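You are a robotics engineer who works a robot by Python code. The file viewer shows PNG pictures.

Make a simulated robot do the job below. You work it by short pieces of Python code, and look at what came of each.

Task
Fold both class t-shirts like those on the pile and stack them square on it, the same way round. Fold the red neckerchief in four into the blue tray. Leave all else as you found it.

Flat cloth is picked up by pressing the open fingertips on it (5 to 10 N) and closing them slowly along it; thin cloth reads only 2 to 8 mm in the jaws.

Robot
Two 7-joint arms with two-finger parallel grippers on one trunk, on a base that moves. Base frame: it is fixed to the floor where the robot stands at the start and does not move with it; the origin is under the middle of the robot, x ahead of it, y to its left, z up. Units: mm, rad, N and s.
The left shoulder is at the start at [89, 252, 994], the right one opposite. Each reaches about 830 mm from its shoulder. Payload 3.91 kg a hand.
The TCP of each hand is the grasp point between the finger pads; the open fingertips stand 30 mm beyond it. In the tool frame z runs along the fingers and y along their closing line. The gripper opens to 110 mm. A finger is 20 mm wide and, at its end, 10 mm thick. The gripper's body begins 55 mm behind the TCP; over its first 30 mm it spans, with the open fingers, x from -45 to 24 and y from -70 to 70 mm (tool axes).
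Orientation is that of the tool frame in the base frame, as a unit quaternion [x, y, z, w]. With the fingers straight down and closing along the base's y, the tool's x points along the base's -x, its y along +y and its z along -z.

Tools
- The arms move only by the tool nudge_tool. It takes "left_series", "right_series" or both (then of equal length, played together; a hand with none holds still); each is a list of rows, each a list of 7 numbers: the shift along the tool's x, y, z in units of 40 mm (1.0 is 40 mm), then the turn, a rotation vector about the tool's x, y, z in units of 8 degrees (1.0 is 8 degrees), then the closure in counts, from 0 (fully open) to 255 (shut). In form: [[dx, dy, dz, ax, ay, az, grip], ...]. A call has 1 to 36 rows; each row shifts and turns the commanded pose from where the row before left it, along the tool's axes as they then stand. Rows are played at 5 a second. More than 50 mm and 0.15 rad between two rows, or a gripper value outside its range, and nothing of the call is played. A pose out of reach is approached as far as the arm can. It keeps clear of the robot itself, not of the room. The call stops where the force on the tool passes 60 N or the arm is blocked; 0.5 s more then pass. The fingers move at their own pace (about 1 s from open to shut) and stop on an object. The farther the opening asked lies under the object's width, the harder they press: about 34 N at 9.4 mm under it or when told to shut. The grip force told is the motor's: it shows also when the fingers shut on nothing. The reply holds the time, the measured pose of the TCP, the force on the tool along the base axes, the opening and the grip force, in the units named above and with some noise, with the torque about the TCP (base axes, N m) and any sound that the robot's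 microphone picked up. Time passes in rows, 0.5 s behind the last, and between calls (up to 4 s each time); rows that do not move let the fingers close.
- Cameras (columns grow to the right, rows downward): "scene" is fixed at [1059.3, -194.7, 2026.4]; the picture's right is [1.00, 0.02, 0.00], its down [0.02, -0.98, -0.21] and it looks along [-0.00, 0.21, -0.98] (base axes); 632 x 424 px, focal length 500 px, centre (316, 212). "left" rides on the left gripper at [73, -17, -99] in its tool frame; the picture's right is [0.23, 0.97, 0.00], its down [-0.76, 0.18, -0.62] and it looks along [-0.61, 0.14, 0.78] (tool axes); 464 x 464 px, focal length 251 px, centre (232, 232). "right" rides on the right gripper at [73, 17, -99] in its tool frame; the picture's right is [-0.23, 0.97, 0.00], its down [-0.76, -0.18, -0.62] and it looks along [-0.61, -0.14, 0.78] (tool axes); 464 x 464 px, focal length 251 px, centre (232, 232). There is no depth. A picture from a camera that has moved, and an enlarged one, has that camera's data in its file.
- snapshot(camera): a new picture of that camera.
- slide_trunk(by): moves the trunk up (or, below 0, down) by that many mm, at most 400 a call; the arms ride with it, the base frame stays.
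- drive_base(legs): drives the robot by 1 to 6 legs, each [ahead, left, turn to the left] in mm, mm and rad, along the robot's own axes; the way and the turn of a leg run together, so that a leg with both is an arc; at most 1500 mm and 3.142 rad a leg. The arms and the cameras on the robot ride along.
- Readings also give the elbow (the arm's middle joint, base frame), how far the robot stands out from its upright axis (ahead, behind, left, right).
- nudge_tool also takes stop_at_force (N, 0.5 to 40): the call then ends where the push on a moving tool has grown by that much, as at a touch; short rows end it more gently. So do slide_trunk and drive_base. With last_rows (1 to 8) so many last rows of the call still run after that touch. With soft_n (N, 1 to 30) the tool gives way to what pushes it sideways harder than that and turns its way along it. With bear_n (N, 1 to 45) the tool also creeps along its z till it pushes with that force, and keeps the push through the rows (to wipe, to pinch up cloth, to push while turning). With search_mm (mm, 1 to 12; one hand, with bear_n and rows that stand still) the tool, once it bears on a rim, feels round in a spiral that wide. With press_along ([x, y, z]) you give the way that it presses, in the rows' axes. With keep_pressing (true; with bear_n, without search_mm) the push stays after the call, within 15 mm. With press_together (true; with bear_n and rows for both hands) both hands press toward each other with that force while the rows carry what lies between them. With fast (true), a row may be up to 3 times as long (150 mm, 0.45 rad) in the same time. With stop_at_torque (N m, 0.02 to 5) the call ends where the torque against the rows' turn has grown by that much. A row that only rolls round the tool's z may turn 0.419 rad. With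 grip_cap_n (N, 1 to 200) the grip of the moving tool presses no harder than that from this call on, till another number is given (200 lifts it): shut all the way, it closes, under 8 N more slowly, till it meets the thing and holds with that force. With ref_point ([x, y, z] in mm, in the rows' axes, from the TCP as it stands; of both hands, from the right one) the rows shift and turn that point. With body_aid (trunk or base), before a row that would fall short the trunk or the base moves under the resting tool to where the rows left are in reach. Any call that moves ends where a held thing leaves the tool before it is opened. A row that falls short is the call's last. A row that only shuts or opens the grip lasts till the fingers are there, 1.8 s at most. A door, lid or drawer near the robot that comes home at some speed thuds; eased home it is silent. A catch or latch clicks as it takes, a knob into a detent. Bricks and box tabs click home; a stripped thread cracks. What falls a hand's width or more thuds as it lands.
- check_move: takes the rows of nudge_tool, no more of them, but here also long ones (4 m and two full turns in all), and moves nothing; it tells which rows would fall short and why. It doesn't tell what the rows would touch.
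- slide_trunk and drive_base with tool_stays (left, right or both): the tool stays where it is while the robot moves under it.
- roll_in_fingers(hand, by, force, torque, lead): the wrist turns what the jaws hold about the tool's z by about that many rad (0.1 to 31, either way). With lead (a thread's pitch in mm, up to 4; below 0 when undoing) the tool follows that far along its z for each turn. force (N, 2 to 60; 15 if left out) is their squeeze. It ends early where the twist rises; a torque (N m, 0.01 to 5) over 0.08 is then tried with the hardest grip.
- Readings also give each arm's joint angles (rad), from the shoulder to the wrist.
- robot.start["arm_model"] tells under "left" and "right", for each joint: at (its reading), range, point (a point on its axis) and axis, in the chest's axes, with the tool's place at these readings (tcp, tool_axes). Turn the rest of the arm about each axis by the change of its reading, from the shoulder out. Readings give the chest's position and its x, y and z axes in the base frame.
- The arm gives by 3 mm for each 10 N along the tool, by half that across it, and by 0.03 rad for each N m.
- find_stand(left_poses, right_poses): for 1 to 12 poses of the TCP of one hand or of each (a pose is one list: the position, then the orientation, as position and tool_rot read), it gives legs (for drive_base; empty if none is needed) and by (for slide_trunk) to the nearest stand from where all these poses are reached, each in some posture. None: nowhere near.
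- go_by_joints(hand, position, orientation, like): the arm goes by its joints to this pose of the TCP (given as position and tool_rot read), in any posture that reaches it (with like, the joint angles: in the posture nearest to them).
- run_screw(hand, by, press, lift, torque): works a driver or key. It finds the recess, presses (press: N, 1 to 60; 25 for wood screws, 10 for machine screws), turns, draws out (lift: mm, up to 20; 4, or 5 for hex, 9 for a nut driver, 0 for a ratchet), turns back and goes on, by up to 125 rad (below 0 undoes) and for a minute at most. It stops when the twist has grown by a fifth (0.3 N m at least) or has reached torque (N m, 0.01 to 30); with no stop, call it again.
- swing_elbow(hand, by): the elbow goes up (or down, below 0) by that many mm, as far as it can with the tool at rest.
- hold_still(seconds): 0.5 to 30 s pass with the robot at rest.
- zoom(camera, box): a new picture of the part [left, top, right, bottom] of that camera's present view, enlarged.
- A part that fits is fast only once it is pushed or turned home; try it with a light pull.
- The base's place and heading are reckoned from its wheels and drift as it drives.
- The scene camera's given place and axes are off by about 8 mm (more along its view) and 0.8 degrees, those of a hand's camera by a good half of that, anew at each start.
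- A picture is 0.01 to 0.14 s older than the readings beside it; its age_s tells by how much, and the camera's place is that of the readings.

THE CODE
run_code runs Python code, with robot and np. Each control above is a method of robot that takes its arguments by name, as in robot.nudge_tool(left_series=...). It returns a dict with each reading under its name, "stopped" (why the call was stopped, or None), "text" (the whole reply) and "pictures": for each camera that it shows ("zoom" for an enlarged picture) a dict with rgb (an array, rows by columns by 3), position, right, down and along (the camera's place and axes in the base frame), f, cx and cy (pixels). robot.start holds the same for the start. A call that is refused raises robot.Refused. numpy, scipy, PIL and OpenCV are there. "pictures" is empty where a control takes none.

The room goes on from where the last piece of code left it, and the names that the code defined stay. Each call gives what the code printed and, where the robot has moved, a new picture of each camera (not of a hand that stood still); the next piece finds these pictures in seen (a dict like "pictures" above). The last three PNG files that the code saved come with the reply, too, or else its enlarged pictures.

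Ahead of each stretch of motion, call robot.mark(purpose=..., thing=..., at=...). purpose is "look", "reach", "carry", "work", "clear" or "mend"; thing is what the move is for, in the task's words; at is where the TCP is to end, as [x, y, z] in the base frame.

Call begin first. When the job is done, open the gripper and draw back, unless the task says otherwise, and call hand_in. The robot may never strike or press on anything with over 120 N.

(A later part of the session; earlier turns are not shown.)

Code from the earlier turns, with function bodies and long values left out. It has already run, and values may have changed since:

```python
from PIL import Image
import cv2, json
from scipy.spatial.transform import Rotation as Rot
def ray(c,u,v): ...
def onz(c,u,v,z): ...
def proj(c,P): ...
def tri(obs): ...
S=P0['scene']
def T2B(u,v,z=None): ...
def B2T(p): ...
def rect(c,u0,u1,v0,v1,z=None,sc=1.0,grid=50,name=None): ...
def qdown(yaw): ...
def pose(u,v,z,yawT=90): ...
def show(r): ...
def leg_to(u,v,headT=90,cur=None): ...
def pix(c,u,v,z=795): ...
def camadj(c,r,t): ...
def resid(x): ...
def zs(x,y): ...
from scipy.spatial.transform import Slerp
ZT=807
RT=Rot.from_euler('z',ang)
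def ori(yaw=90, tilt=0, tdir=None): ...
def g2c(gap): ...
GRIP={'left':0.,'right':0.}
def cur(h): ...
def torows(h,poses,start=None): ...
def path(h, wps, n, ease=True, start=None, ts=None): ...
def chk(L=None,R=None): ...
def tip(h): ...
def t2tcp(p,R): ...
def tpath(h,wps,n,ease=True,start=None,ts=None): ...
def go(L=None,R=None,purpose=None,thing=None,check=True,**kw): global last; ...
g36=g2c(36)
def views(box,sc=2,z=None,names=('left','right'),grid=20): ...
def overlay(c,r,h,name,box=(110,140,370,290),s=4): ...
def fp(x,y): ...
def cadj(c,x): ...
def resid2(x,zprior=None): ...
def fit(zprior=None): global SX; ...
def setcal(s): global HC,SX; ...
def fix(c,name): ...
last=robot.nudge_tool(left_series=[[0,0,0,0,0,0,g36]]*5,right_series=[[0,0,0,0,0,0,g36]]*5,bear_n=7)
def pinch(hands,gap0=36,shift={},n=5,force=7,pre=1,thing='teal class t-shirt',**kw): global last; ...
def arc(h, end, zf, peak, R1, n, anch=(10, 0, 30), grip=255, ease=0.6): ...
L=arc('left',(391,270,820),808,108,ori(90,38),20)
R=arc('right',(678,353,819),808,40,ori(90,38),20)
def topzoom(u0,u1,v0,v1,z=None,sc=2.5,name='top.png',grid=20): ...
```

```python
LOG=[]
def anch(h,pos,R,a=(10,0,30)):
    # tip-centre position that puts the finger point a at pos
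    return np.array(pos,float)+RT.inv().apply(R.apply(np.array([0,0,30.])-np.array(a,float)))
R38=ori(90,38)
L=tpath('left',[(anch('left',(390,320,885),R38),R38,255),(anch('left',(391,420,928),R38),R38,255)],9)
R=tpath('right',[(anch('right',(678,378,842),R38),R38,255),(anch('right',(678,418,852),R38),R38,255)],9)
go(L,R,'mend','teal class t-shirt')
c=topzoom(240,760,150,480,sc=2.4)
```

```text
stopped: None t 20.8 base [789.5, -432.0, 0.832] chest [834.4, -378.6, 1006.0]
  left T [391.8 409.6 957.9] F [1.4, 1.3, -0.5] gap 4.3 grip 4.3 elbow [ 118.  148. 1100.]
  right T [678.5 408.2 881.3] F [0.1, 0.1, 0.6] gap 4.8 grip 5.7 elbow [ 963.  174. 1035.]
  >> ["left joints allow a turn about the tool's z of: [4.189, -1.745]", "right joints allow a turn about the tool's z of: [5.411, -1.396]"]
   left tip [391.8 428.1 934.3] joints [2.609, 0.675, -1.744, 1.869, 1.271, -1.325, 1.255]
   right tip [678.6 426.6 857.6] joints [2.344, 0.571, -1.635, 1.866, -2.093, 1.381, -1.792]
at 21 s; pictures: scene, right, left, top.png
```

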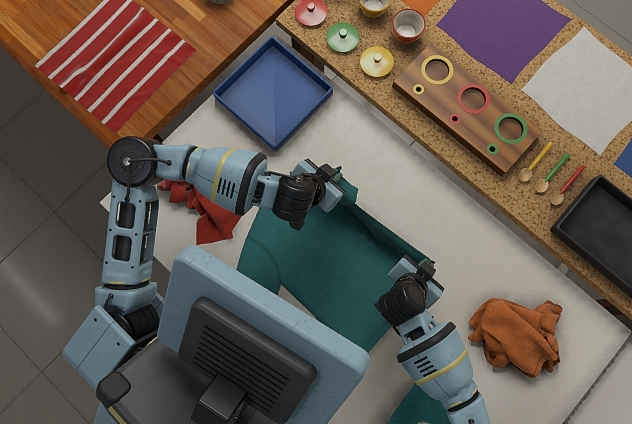

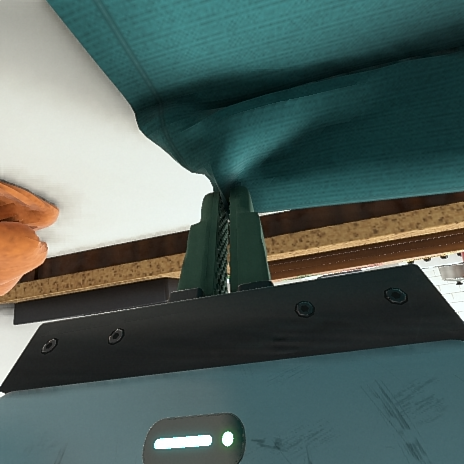

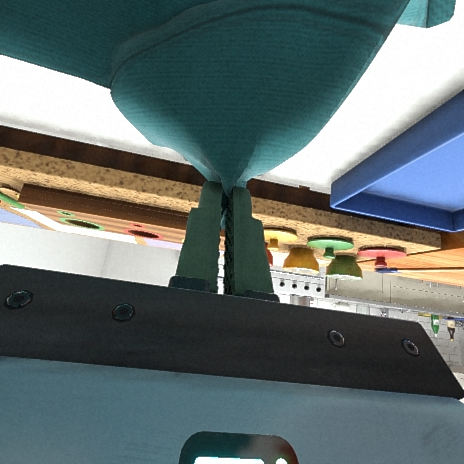

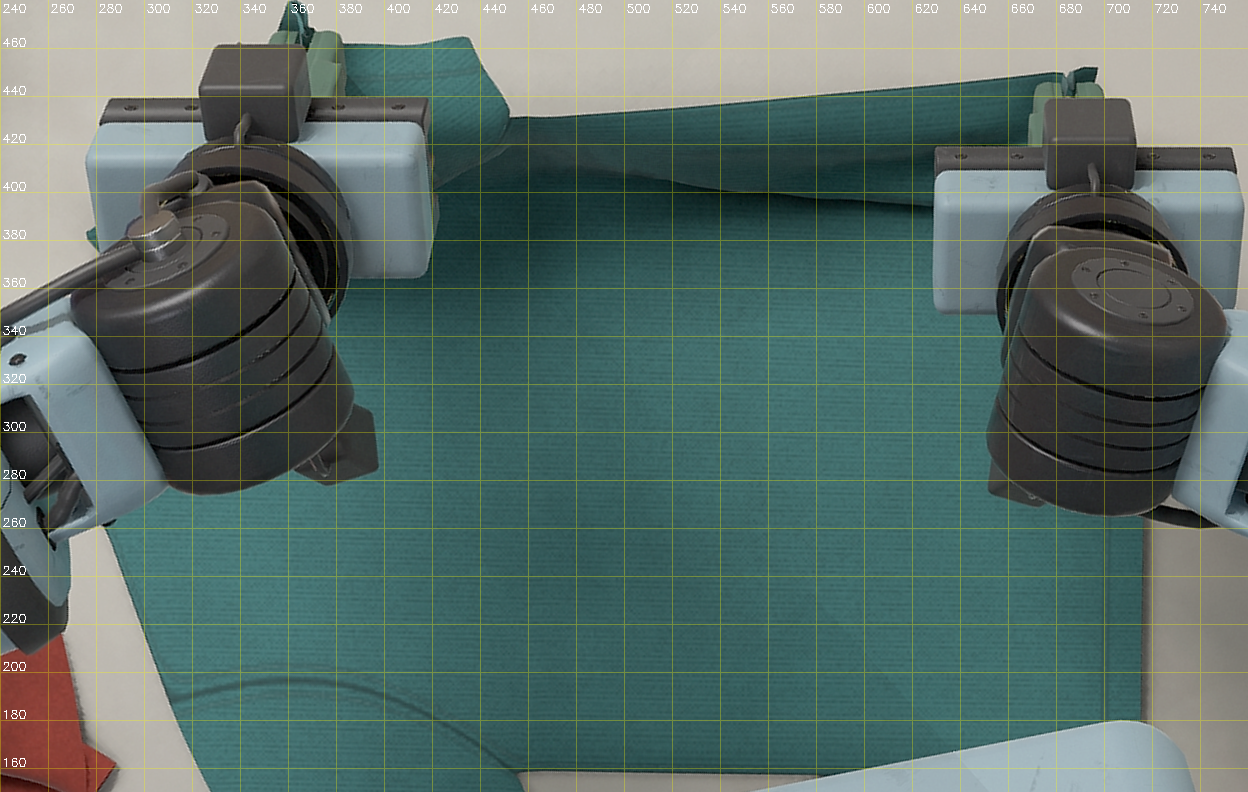

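```python
RL=ori(90,62);RR=ori(90,55)
L=tpath('left',[(anch('left',(391,365,922),ori(90,52)),ori(90,52),255),(anch('left',(391,322,885),RL),RL,255)],8)
R=tpath('right',[(anch('right',(679,402,851),ori(90,48)),ori(90,48),255),(anch('right',(680,385,846),RR),RR,255)],8)
go(L,R,'work','teal class t-shirt')
c=topzoom(240,760,150,480,sc=2.4)
```

```text
stopped: None t 23.2 base [789.5, -432.0, 0.832] chest [834.4, -378.6, 1005.5]
  left T [391.7 299.4 908.4] F [2.1, 1.9, -1.2] gap 4.3 grip 4.0 elbow [  89.  138. 1064.]
  right T [679.8 365.8 871.4] F [-0.2, 0.1, 0.5] gap 4.8 grip 5.4 elbow [ 983.  164. 1016.]
  >> ["left joints allow a turn about the tool's z of: [5.061, -2.967]", "right joints allow a turn about the tool's z of: [5.061, -2.094]"]
   left tip [391.8 325.9 894.4] joints [2.515, 0.784, -1.88, 2.505, 0.562, -1.562, 1.831]
   right tip [679.7 390.3 854. ] joints [2.293, 0.641, -1.714, 2.176, -2.522, 1.461, -1.504]
at 24 s; pictures: scene, right, left, top.png
```

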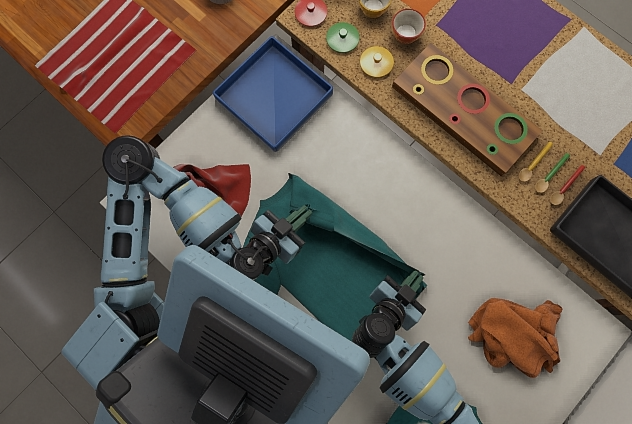

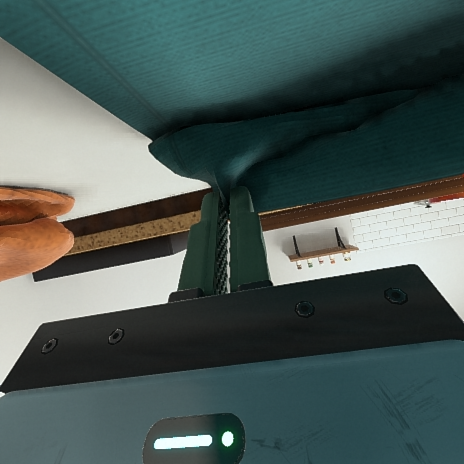

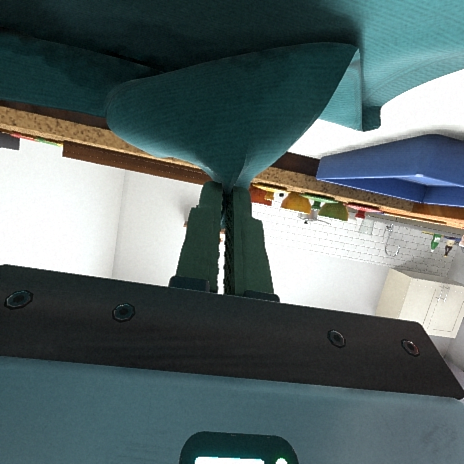

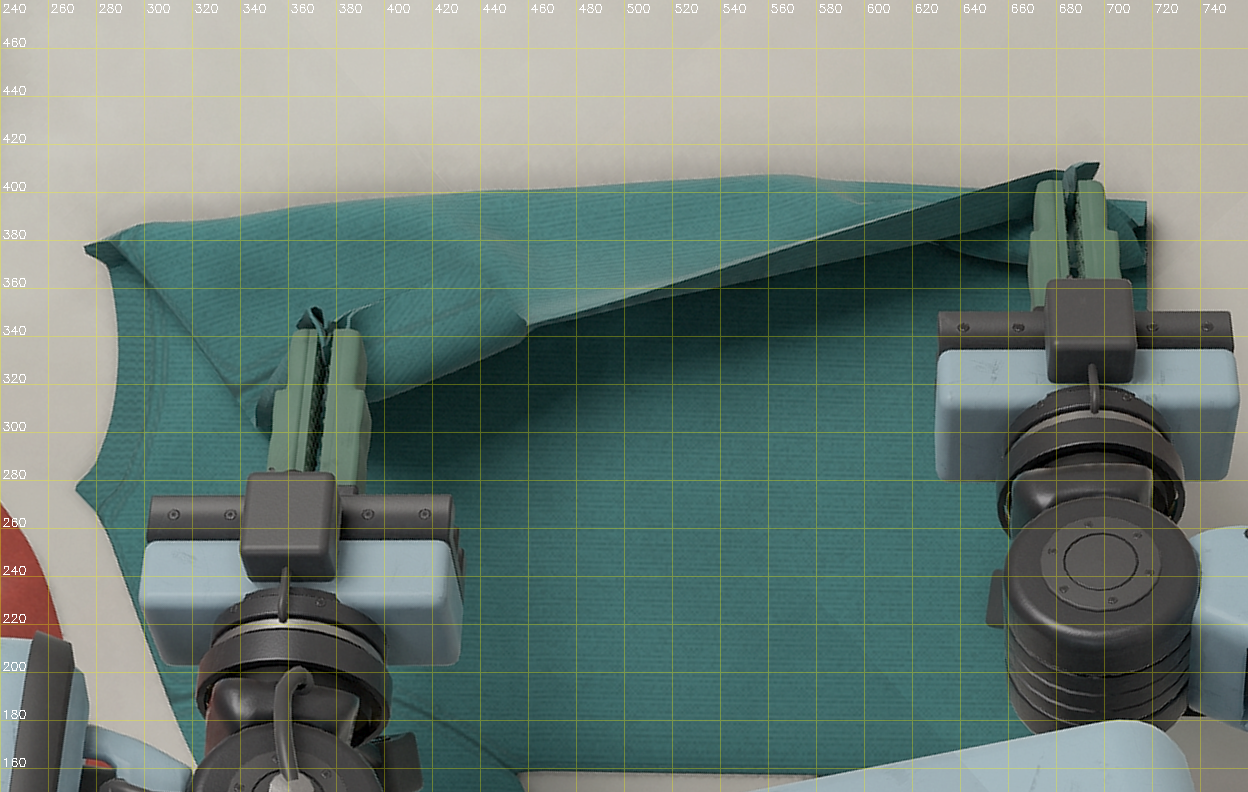

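```python
RL=ori(90,50);RR=ori(90,53)
L=tpath('left',[(anch('left',(391,432,944),RL),RL,255)],7)
R=tpath('right',[(anch('right',(680,436,864),RR),RR,255)],7)
sL=(anch('left',(391,432,944),RL),RL);sR=(anch('right',(680,436,864),RR),RR)
L+=tpath('left',[(anch('left',(391,312,831),RL),RL,255)],12,start=sL)
R+=tpath('right',[(anch('right',(680,396,828),RR),RR,255)],12,start=sR)
go(L,R,'mend','teal class t-shirt')
c=topzoom(240,760,150,480,sc=2.4)
```

```text
stopped: None t 27.9 base [789.5, -432.0, 0.832] chest [834.3, -378.6, 1005.4]
  left T [390.2 295.7 857.9] F [2.0, 1.6, -0.6] gap 4.3 grip 4.4 elbow [  91.  142. 1054.]
  right T [679.2 377.8 854.6] F [-0.7, 0.1, 0.6] gap 4.8 grip 6.0 elbow [ 979.  167. 1010.]
  >> ["left joints allow a turn about the tool's z of: [5.061, -2.269]", "right joints allow a turn about the tool's z of: [5.061, -2.094]"]
   left tip [390.1 318.6 838.6] joints [2.475, 0.773, -1.911, 2.44, 0.714, -1.473, 1.805]
   right tip [679.2 401.9 836.8] joints [2.278, 0.627, -1.74, 2.122, -2.529, 1.415, -1.515]
at 28 s; pictures: scene, right, left, top.png
```

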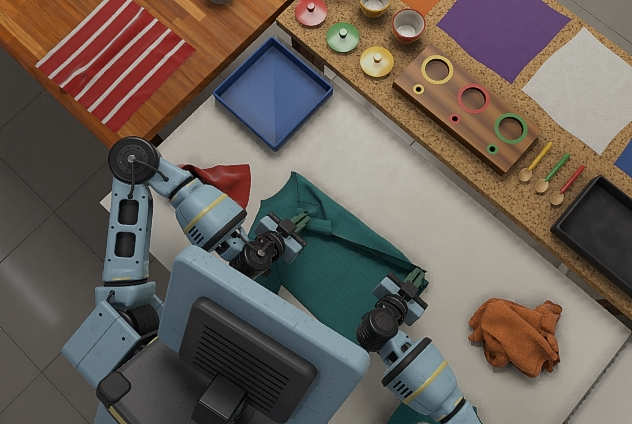

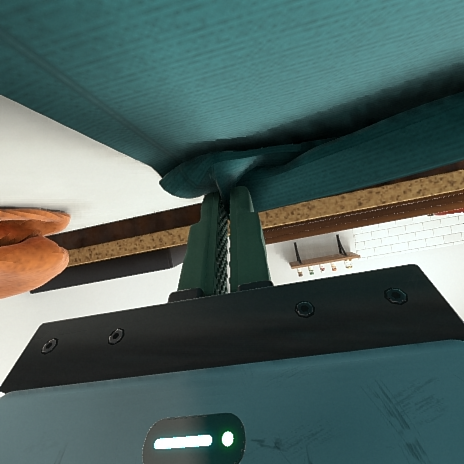

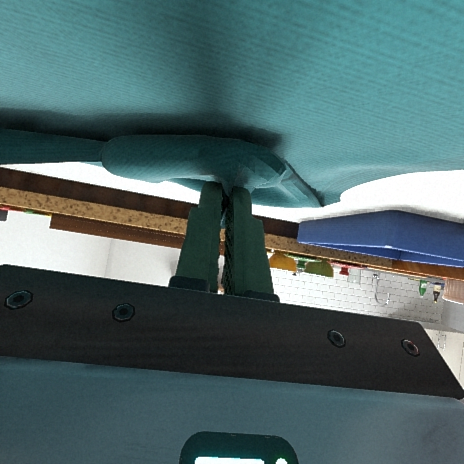

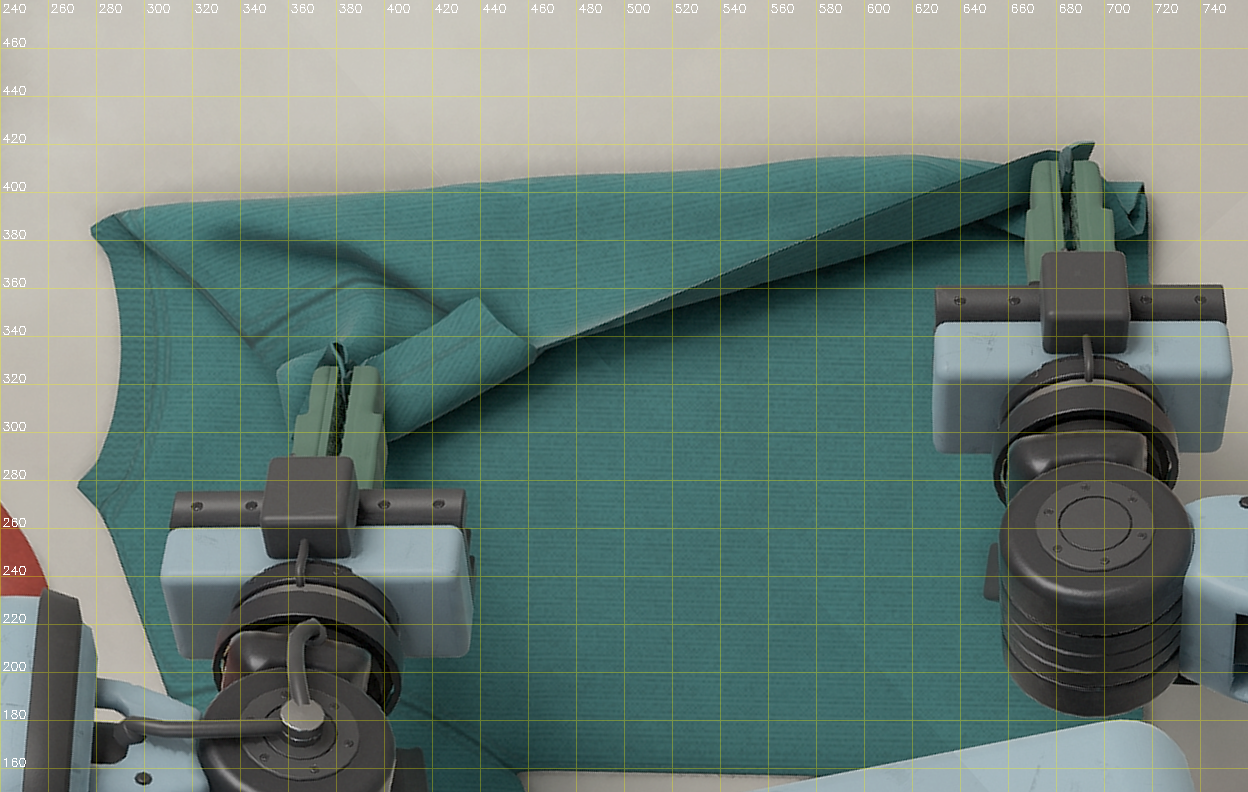

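```python
g24=g2c(30)
pl,_=tip('left');pr,_=tip('right')
L=[(t2tcp(pl+[0,-2,1],RL),RL,g24),(t2tcp(pl+[0,-7,3],RL),RL,g24)]
R=[(t2tcp(pr+[0,-3,1],RR),RR,g24),(t2tcp(pr+[0,-12,2],RR),RR,g24)]
GRIP.update(left=g24,right=g24)
L+=tpath('left',[(pl+[0,-40,18],ori(90,36),g24),(pl+[-10,-90,90],ori(90,5),g36)],8,start=(pl+[0,-7,3],RL))
R+=tpath('right',[(pr+[0,-50,14],ori(90,45),g24),(pr+[10,-150,90],ori(90,5),g36)],8,start=(pr+[0,-12,2],RR))
go(L,R,'clear','teal class t-shirt')
c=topzoom(240,760,150,480,sc=2.4)
```

```text
stopped: None t 30.7 base [789.5, -432.0, 0.832] chest [834.2, -378.7, 1005.6]
  left T [379.9 225.9 958.9] F [-0.1, 0.2, 0.1] gap 36.4 grip 0.1 elbow [  88.  120. 1104.]
  right T [689.2 249.3 957.2] F [0.0, -0.2, 0.3] gap 35.7 grip 0.0 elbow [ 980.  154. 1079.]
  >> ["left joints allow a turn about the tool's z of: [4.363, -1.745]", "right joints allow a turn about the tool's z of: [4.887, -1.222]"]
   left tip [379.9 228.5 929. ] joints [2.649, 0.792, -1.573, 2.124, 1.922, -1.656, 1.356]
   right tip [689.3 251.9 927.3] joints [2.489, 0.63, -1.424, 1.991, -1.311, 1.742, -1.761]
at 31 s; pictures: scene, right, left, top.png
```

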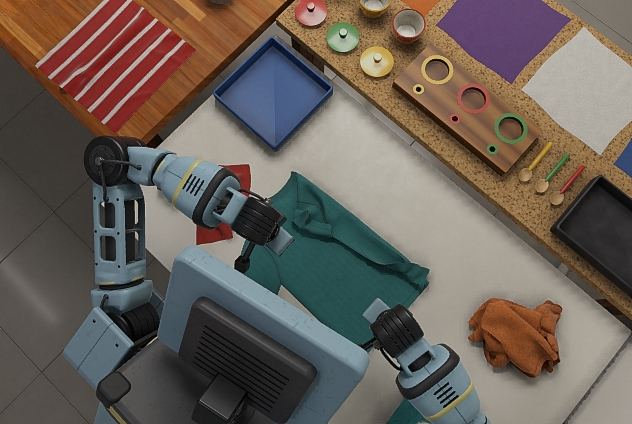

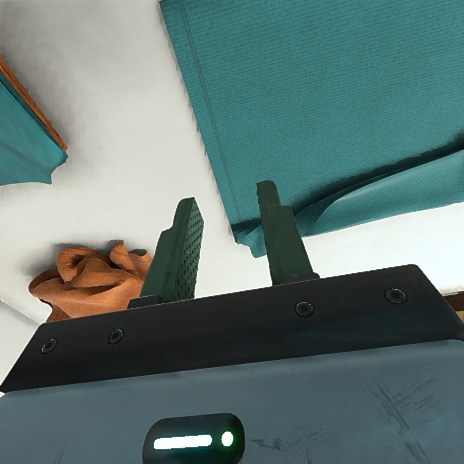

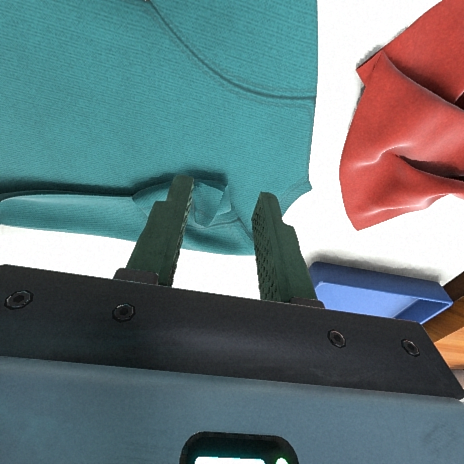

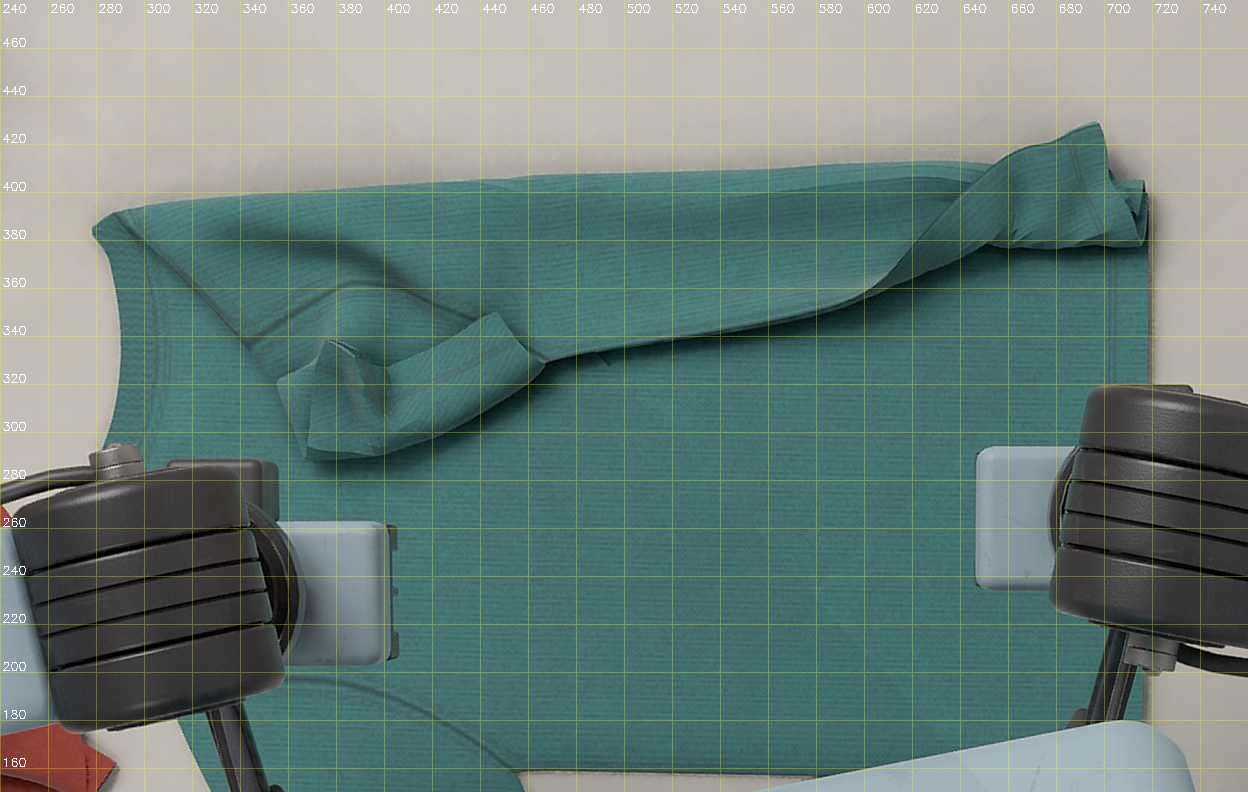

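```python
def zoomh(h,box,name=None,s=2):
    z=robot.zoom(camera=h,box=list(box))['pictures']['zoom']
    im=(255*(z['rgb']/255.)**0.75).astype('u1')
    if name: Image.fromarray(im).resize((int(im.shape[1]*s),int(im.shape[0]*s)),Image.LANCZOS).save(name)
    f=fix(z,h);return dict(f,f=f['f']*s,cx=f['cx']*s,cy=f['cy']*s)
zl=zoomh('left',(120,140,290,310),'a.png')
zr=zoomh('right',(210,160,380,330),'b.png')
cz=topzoom(330,740,270,450,sc=3.2)
```

```text
at 31 s; pictures: a.png, b.png, top.png
```

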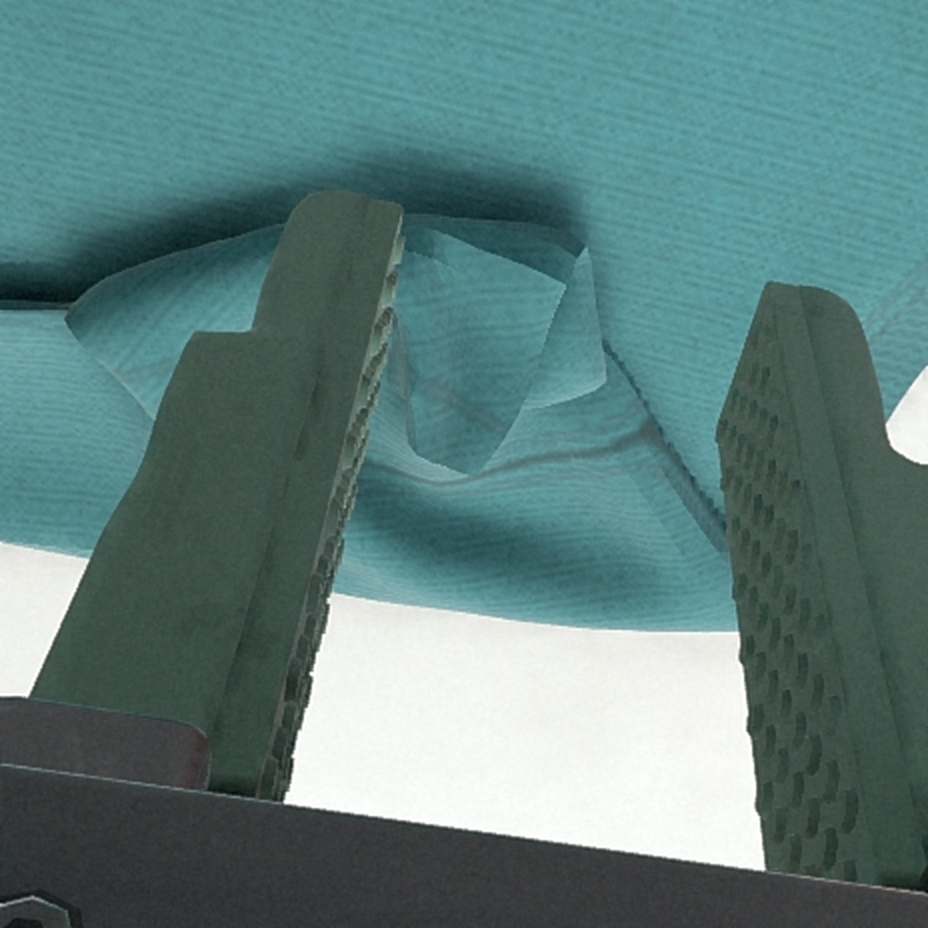

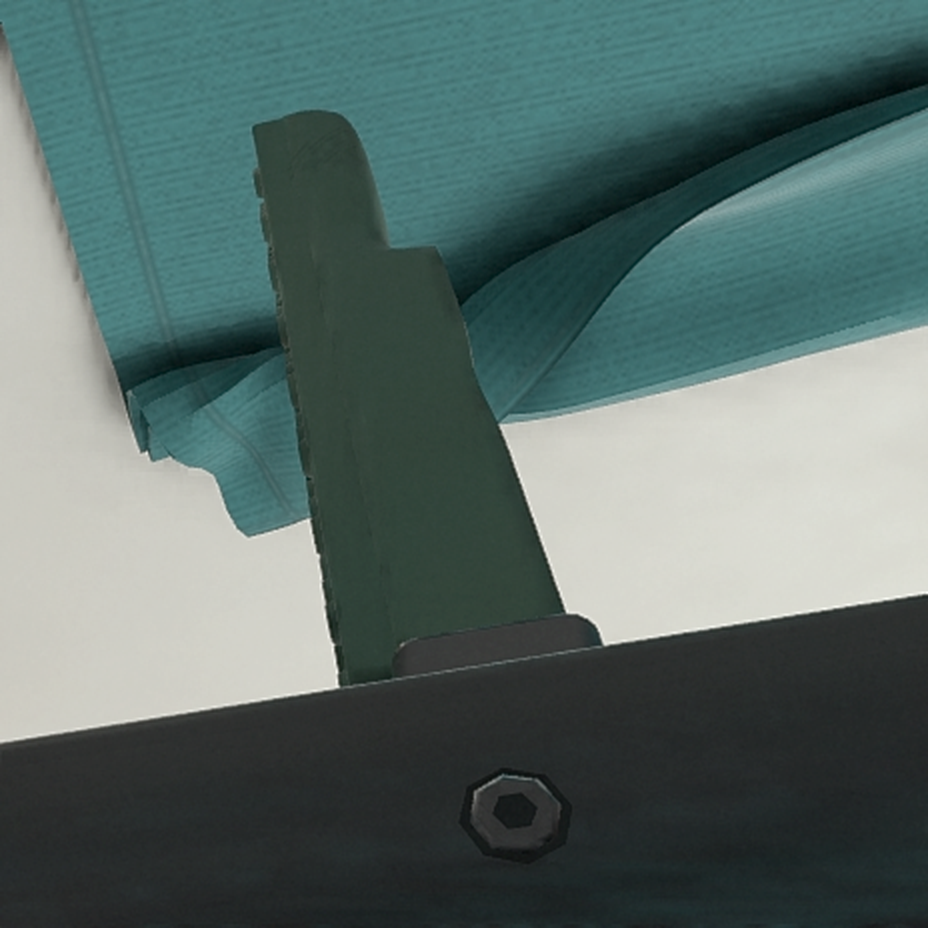

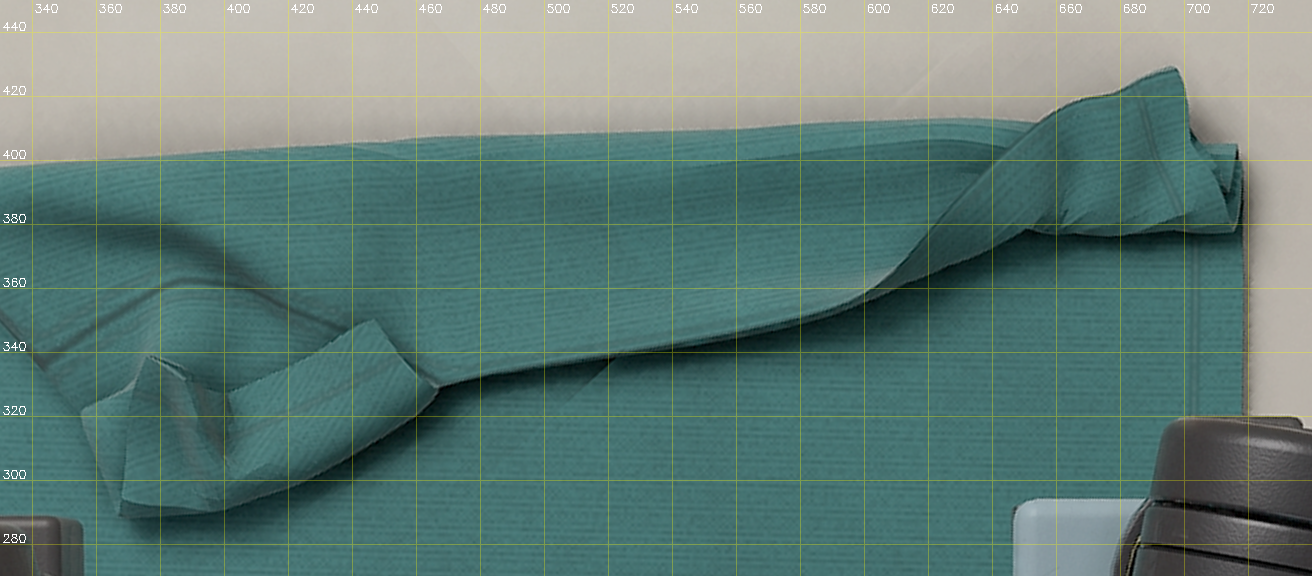

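```python
def tri2(cs_,uv,ch,px,z=809):
    X,e=tri([(cs_,*proj(cs_,T2B(*uv,z))),(ch,*px)]);return np.round(B2T(X),1),e
for uv,px in(((377,339),(476,474)),((355,321),(606,385)),((367,289),(587,246)),((368,293),(565,285)),((467,329),(66,320)),((343,336),(655,428))):
    print(uv,tri2(cz,uv,zl,px))
for uv,px in(((697,429),(248,537)),((716,405),(152,461)),((716,378),(132,392))):
    print(uv,tri2(cz,uv,zr,px))
```

```text
(377, 339) (array([380.6, 334.9, 838. ]), [1.2, 1.2])
(355, 321) (array([356.3, 319.6, 820.1]), [0.7, 0.7])
(367, 289) (array([367.7, 288.2, 818.1]), [0.8, 0.8])
(368, 293) (array([370.9, 290.9, 828.9]), [0.6, 0.6])
(467, 329) (array([467.3, 327.8, 821.9]), [1.0, 1.0])
(343, 336) (array([342. , 335.7, 811.4]), [1.4, 1.4])
(697, 429) (array([694.5, 425.2, 826.2]), [0.8, 0.8])
(716, 405) (array([714.2, 404. , 814.4]), [1.1, 1.1])
(716, 378) (array([713.5, 376.6, 817.8]), [1.5, 1.5])
at 31 s; pictures: none, as the robot has not moved
```

```python
Rg=ori(0,25,270);g38=g2c(38)
zt=RT.inv().apply(Rg.apply([0,0,1]));print(zt)
C=np.array([381,317,828.])
L=tpath('left',[(C-zt*70+[0,0,5],Rg,g38),(C-zt*22,Rg,g38)],14)
print(chk(L=L+[(t2tcp(C,Rg),Rg,g38)])['text'])
print(chk(L=[(t2tcp(C,Rg),Rg,0),(t2tcp((385,480,910),ori(0,0)),ori(0,0),0),(t2tcp((385,290,820),ori(0,35,90)),ori(0,35,90),0)])['text'])
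```

```text
[-1.27687637e-16 -4.22618262e-01 -9.06307787e-01]
every row is in reach
every row is in reach
at 31 s; pictures: scene
```

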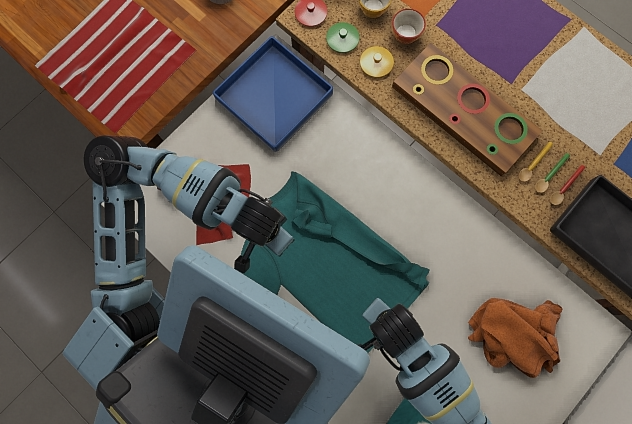

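```python
go(L,None,'mend','teal class t-shirt')
zl=zoomh('left',(120,90,340,310),'a.png')
```

```text
Traceback (most recent call last):
  File "code26", line 2, in <module>
    go(L,None,'mend','teal class t-shirt')
    ~~^^^^^^^^^^^^^^^^^^^^^^^^^^^^^^^^^^^^
  File "code12", line 18, in go
    last=robot.nudge_tool(**a,**kw)
Refused: row 6 steps farther than a row can; nothing moved
at 31 s; pictures: scene
```

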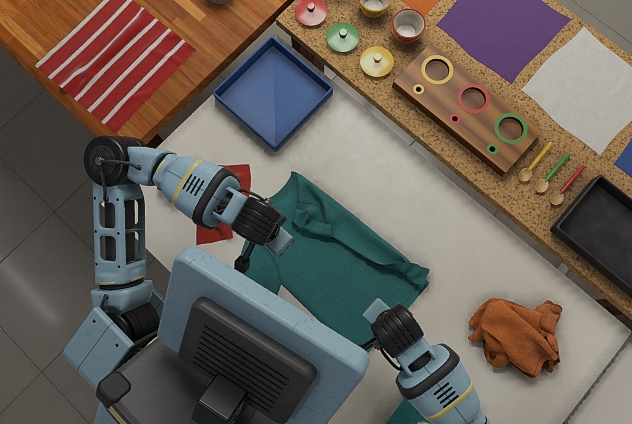

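```python
def okrows(h,X,start=None):
    r=np.array(torows(h,X,start));return np.linalg.norm(r[:,:3],axis=1).max()*40<48 and np.linalg.norm(r[:,3:6],axis=1).max()*np.radians(8)<0.145
def auto(W,nmin=3,vmax=45,ts=None):
    # W: {'left':wps,'right':wps}; the fewest rows that keep within the row limits
    for n in range(nmin,37):
        X={h:tpath(h,w,n,ts=ts) for h,w in W.items()}
        if all(okrows(h,x) and np.linalg.norm(np.array(torows(h,x))[:,:3],axis=1).max()*40<=vmax for h,x in X.items()): return X.get('left'),X.get('right')
    raise ValueError('too long')
L,_=auto({'left':[(C-zt*70+[0,0,5],Rg,g38),(C-zt*22,Rg,g38)]})
go(L,None,'mend','teal class t-shirt')
zl=zoomh('left',(120,90,340,310),'a.png')
```

```text
stopped: None t 34.4 base [789.5, -432.0, 0.832] chest [834.7, -378.4, 1002.9]
  left T [381.5 338.3 874.5] F [-0.8, -0.9, 0.6] gap 36.4 grip 0.0 elbow [ 175.  190. 1062.]
  right T [689.4 249.5 957.3] F [-0.1, -0.5, 0.7] gap 35.7 grip 0.2 elbow [ 980.  154. 1078.]
  >> ["left joints allow a turn about the tool's z of: [2.269, -4.014]"]
   left tip [381.4 325.7 847.3] joints [2.461, 0.485, -1.826, 1.342, 2.147, -1.791, -0.716]
at 34 s; pictures: scene, left, a.png
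```

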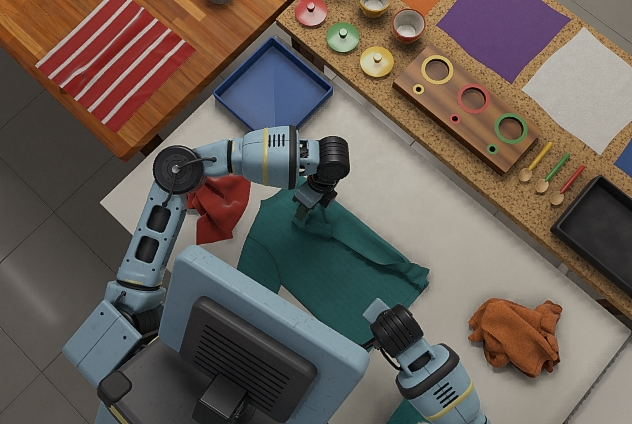

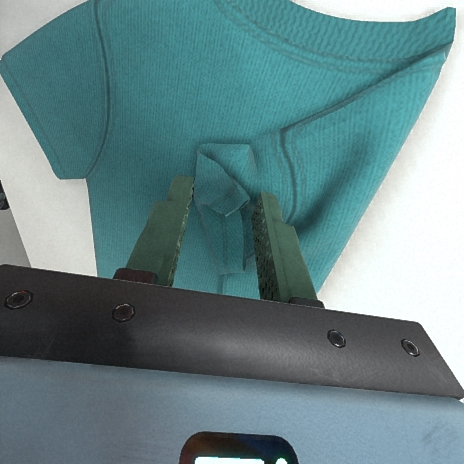

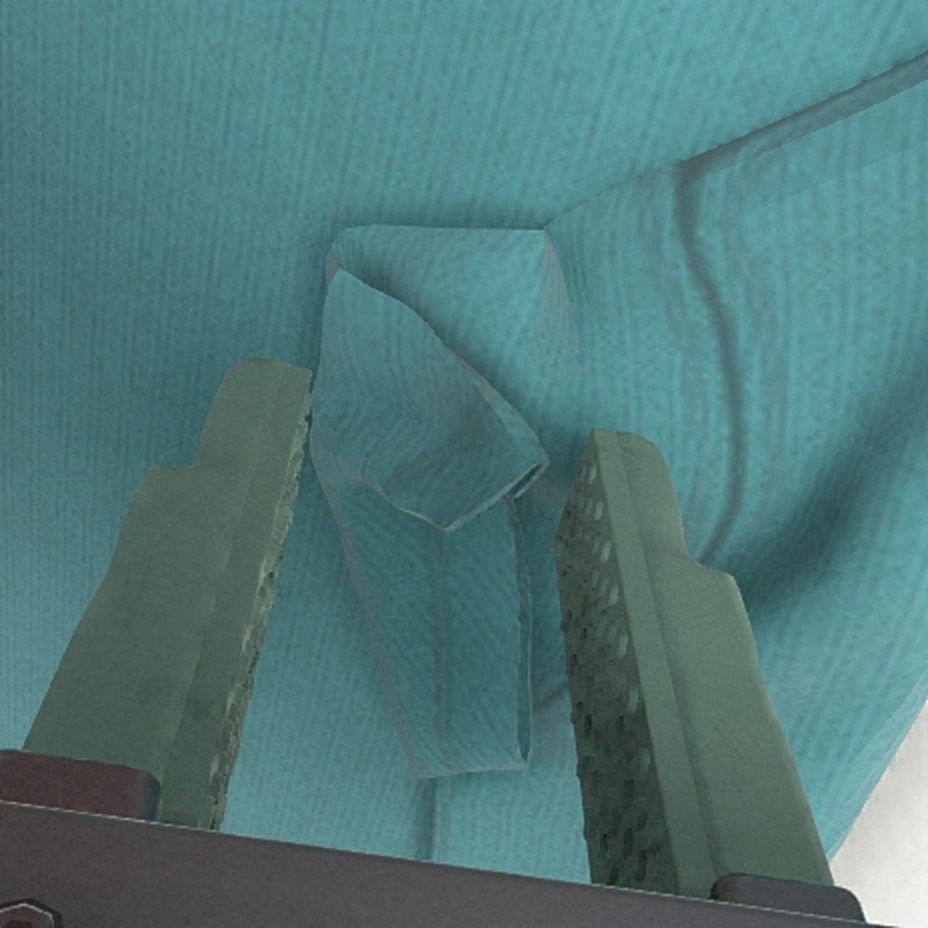

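```python
g0=GRIP['left']
L=tpath('left',[(C,Rg,g0)],3)
L+=[(L[-1][0],Rg,g2c(g)) for g in (28,20,13)]+[(L[-1][0],Rg,255)]*2
go(L,None,'mend','teal class t-shirt')
zl=zoomh('left',(120,90,340,310),'a.png')
```

```text
stopped: None t 37.0 base [789.5, -432.0, 0.832] chest [834.7, -378.3, 1002.9]
  left T [380.7 330.5 854.9] F [-0.8, -0.8, 0.7] gap 2.7 grip 33.8 elbow [ 167.  189. 1053.]
  right T [689.4 249.5 957. ] F [-0.2, -0.4, 0.7] gap 35.7 grip 0.2 elbow [ 980.  154. 1078.]
  >> ["left joints allow a turn about the tool's z of: [2.269, -4.014]"]
   left tip [380.6 317.8 827.7] joints [2.431, 0.51, -1.829, 1.396, 2.126, -1.752, -0.695]
at 37 s; pictures: scene, left, a.png
```

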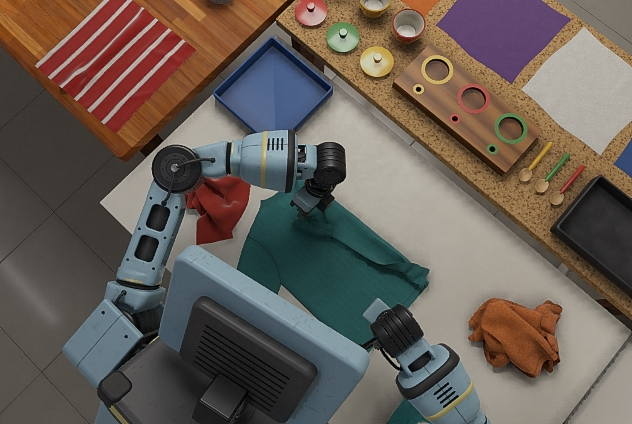

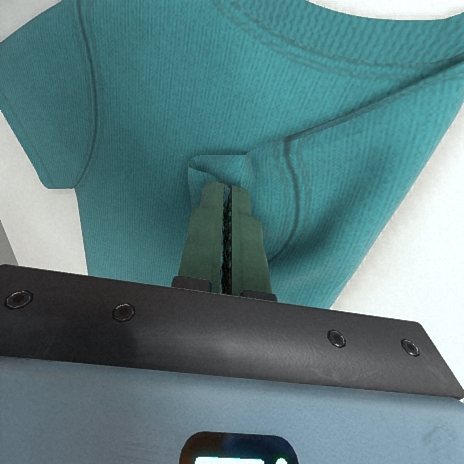

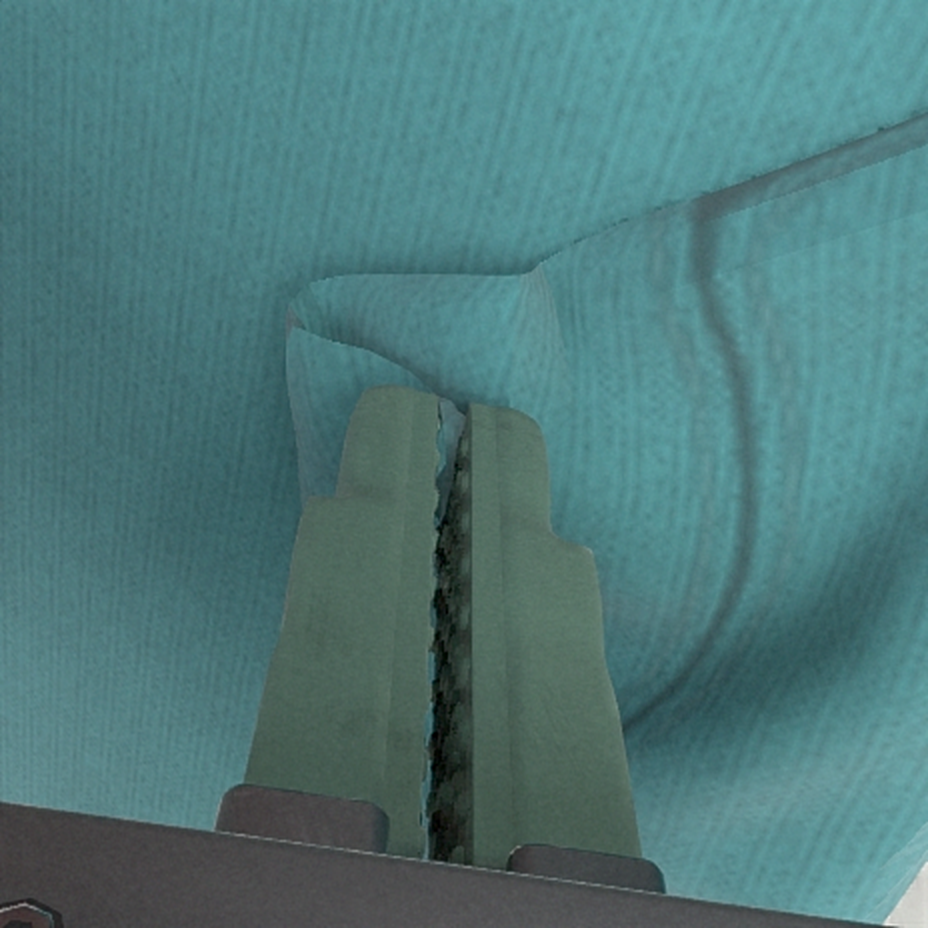

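```python
for t in (10,15,20,25):
    Rr=ori(0,t,270);z_=RT.inv().apply(Rr.apply([0,0,1]));Cr=np.array([686,410,819.])
    print(t,chk(R=[(t2tcp(Cr-z_*50,Rr),Rr,0),(t2tcp(Cr,Rr),Rr,0),(t2tcp((700,440,850),ori(0,0)),ori(0,0),0),(t2tcp((700,350,818),ori(0,35,90)),ori(0,35,90),0)])['text'][:300])
```

```text
10 every row is in reach
15 every row is in reach
20 every row is in reach
25 right hand would fall short: row 1 (row 1: joint 6 at its end (1 is at the shoulder); short by 12.0 mm and 0.087 rad; another posture of the arm reaches the last pose; with body_aid the robot looks for a place from which the rows are in reach)
at 37 s; pictures: scene
```

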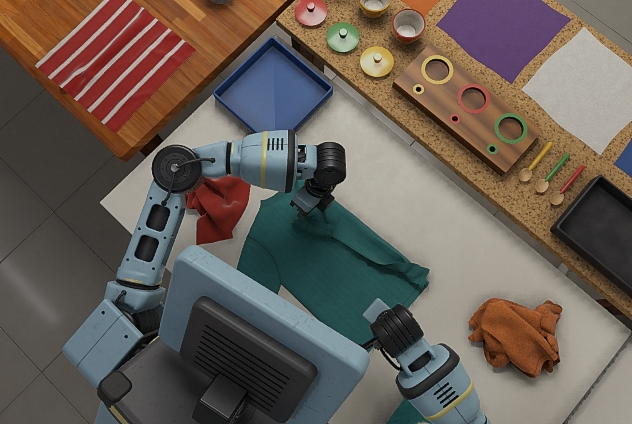

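```python
Rr=ori(0,20,270);z_=RT.inv().apply(Rr.apply([0,0,1]));Cr=np.array([686,411,819.])
_,R=auto({'right':[(Cr-z_*65,Rr,g36),(Cr-z_*20,Rr,g36)]})
go(None,R,'mend','teal class t-shirt')
zr=zoomh('right',(120,90,340,310),'a.png')
print(tri2(cz,(697,429),zr,(0,0)), proj(zr,T2B(694.5,425.2,826)))
```

```text
stopped: None t 40.9 base [789.5, -432.0, 0.832] chest [834.5, -378.6, 1006.0]
  left T [380.8 330.4 854.9] F [-1.2, -0.9, 0.6] gap 2.7 grip 33.5 elbow [ 168.  189. 1055.]
  right T [686.4 428.  864.7] F [0.3, 0.0, 0.7] gap 35.7 grip 0.0 elbow [ 809.  212. 1053.]
  >> ["right joints allow a turn about the tool's z of: [4.189, -1.92]"]
   right tip [686.5 417.6 836.6] joints [2.417, 0.082, -2.016, 0.658, -0.932, 1.806, -1.059]
(array([651.6, 413. , 878.8]), [38.7, 38.7]) [532.18241919 483.70568768]
at 41 s; pictures: scene, right, a.png
```

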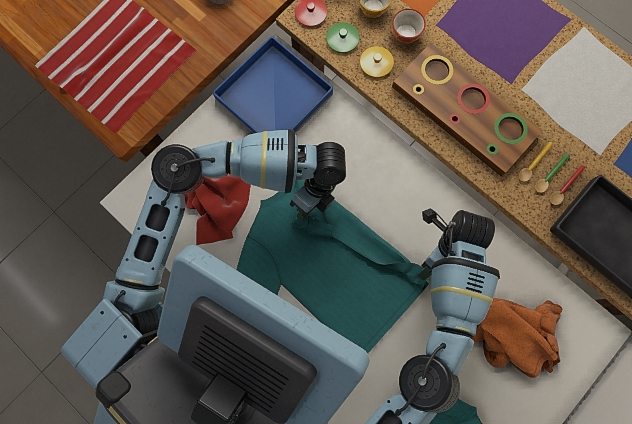

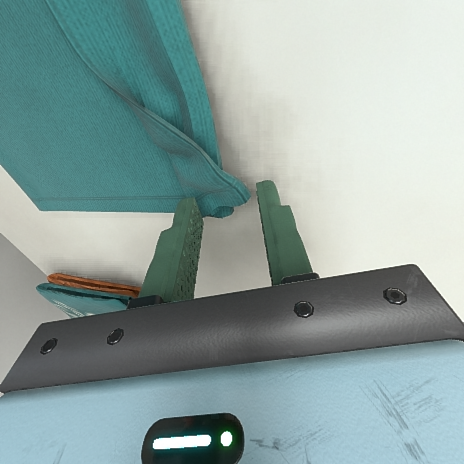

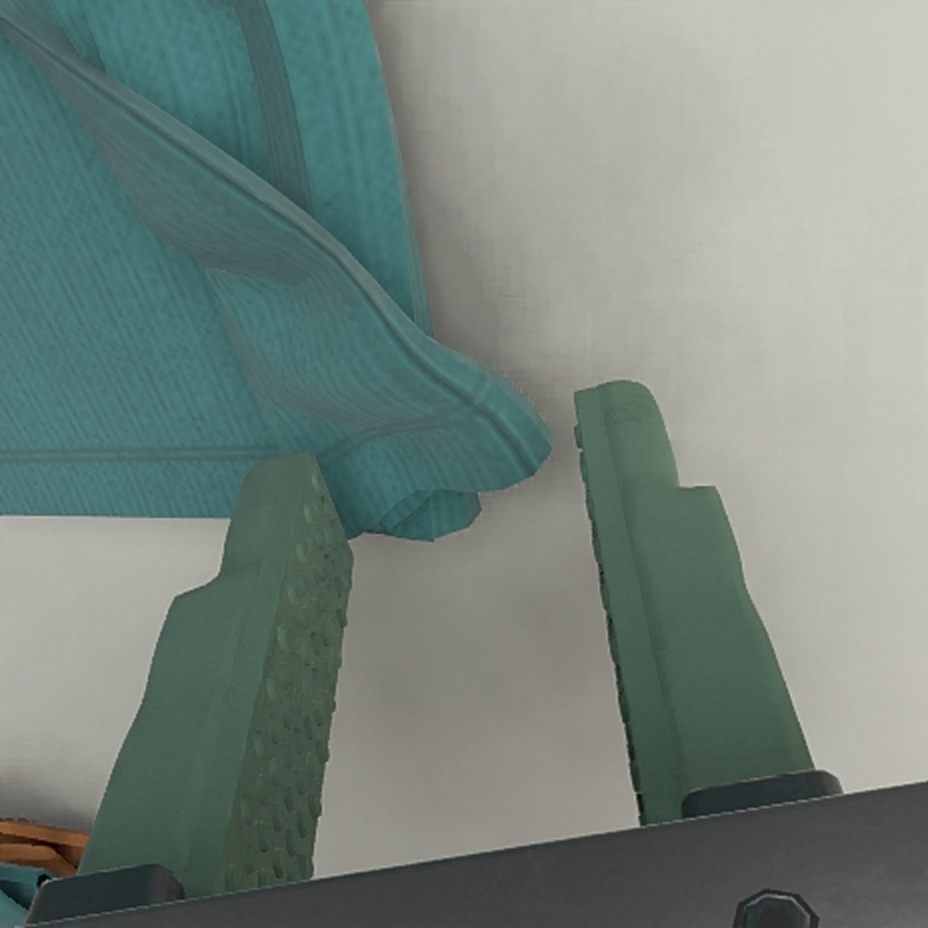

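```python
def closeat(h,C,Rr,n=3,steps=None):
    g0=GRIP[h];gap=110*(1-g0/255)
    X=tpath(h,[(C,Rr,g0)],n)
    for g in (steps or np.linspace(gap,13,max(2,int(round((gap-13)/8))+1))[1:]): X.append((X[-1][0],Rr,g2c(g)))
    return X+[(X[-1][0],Rr,255)]*2
go(None,closeat('right',(682,414,819.5),Rr),'mend','teal class t-shirt')
zr=zoomh('right',(120,90,340,310),'a.png')
```

```text
stopped: None t 48.5 base [789.5, -432.0, 0.832] chest [834.3, -378.7, 1006.0]
  left T [380.7 330.2 855.2] F [-0.8, -0.9, 0.6] gap 2.7 grip 34.0 elbow [ 168.  189. 1055.]
  right T [682.5 424.5 847.8] F [0.4, -0.2, 1.0] gap 2.5 grip 34.3 elbow [ 817.  213. 1049.]
  >> ["right joints allow a turn about the tool's z of: [4.189, -1.92]"]
   right tip [682.4 414.3 819.6] joints [2.403, 0.106, -2.012, 0.728, -0.937, 1.752, -1.019]
at 49 s; pictures: scene, right, a.png
```

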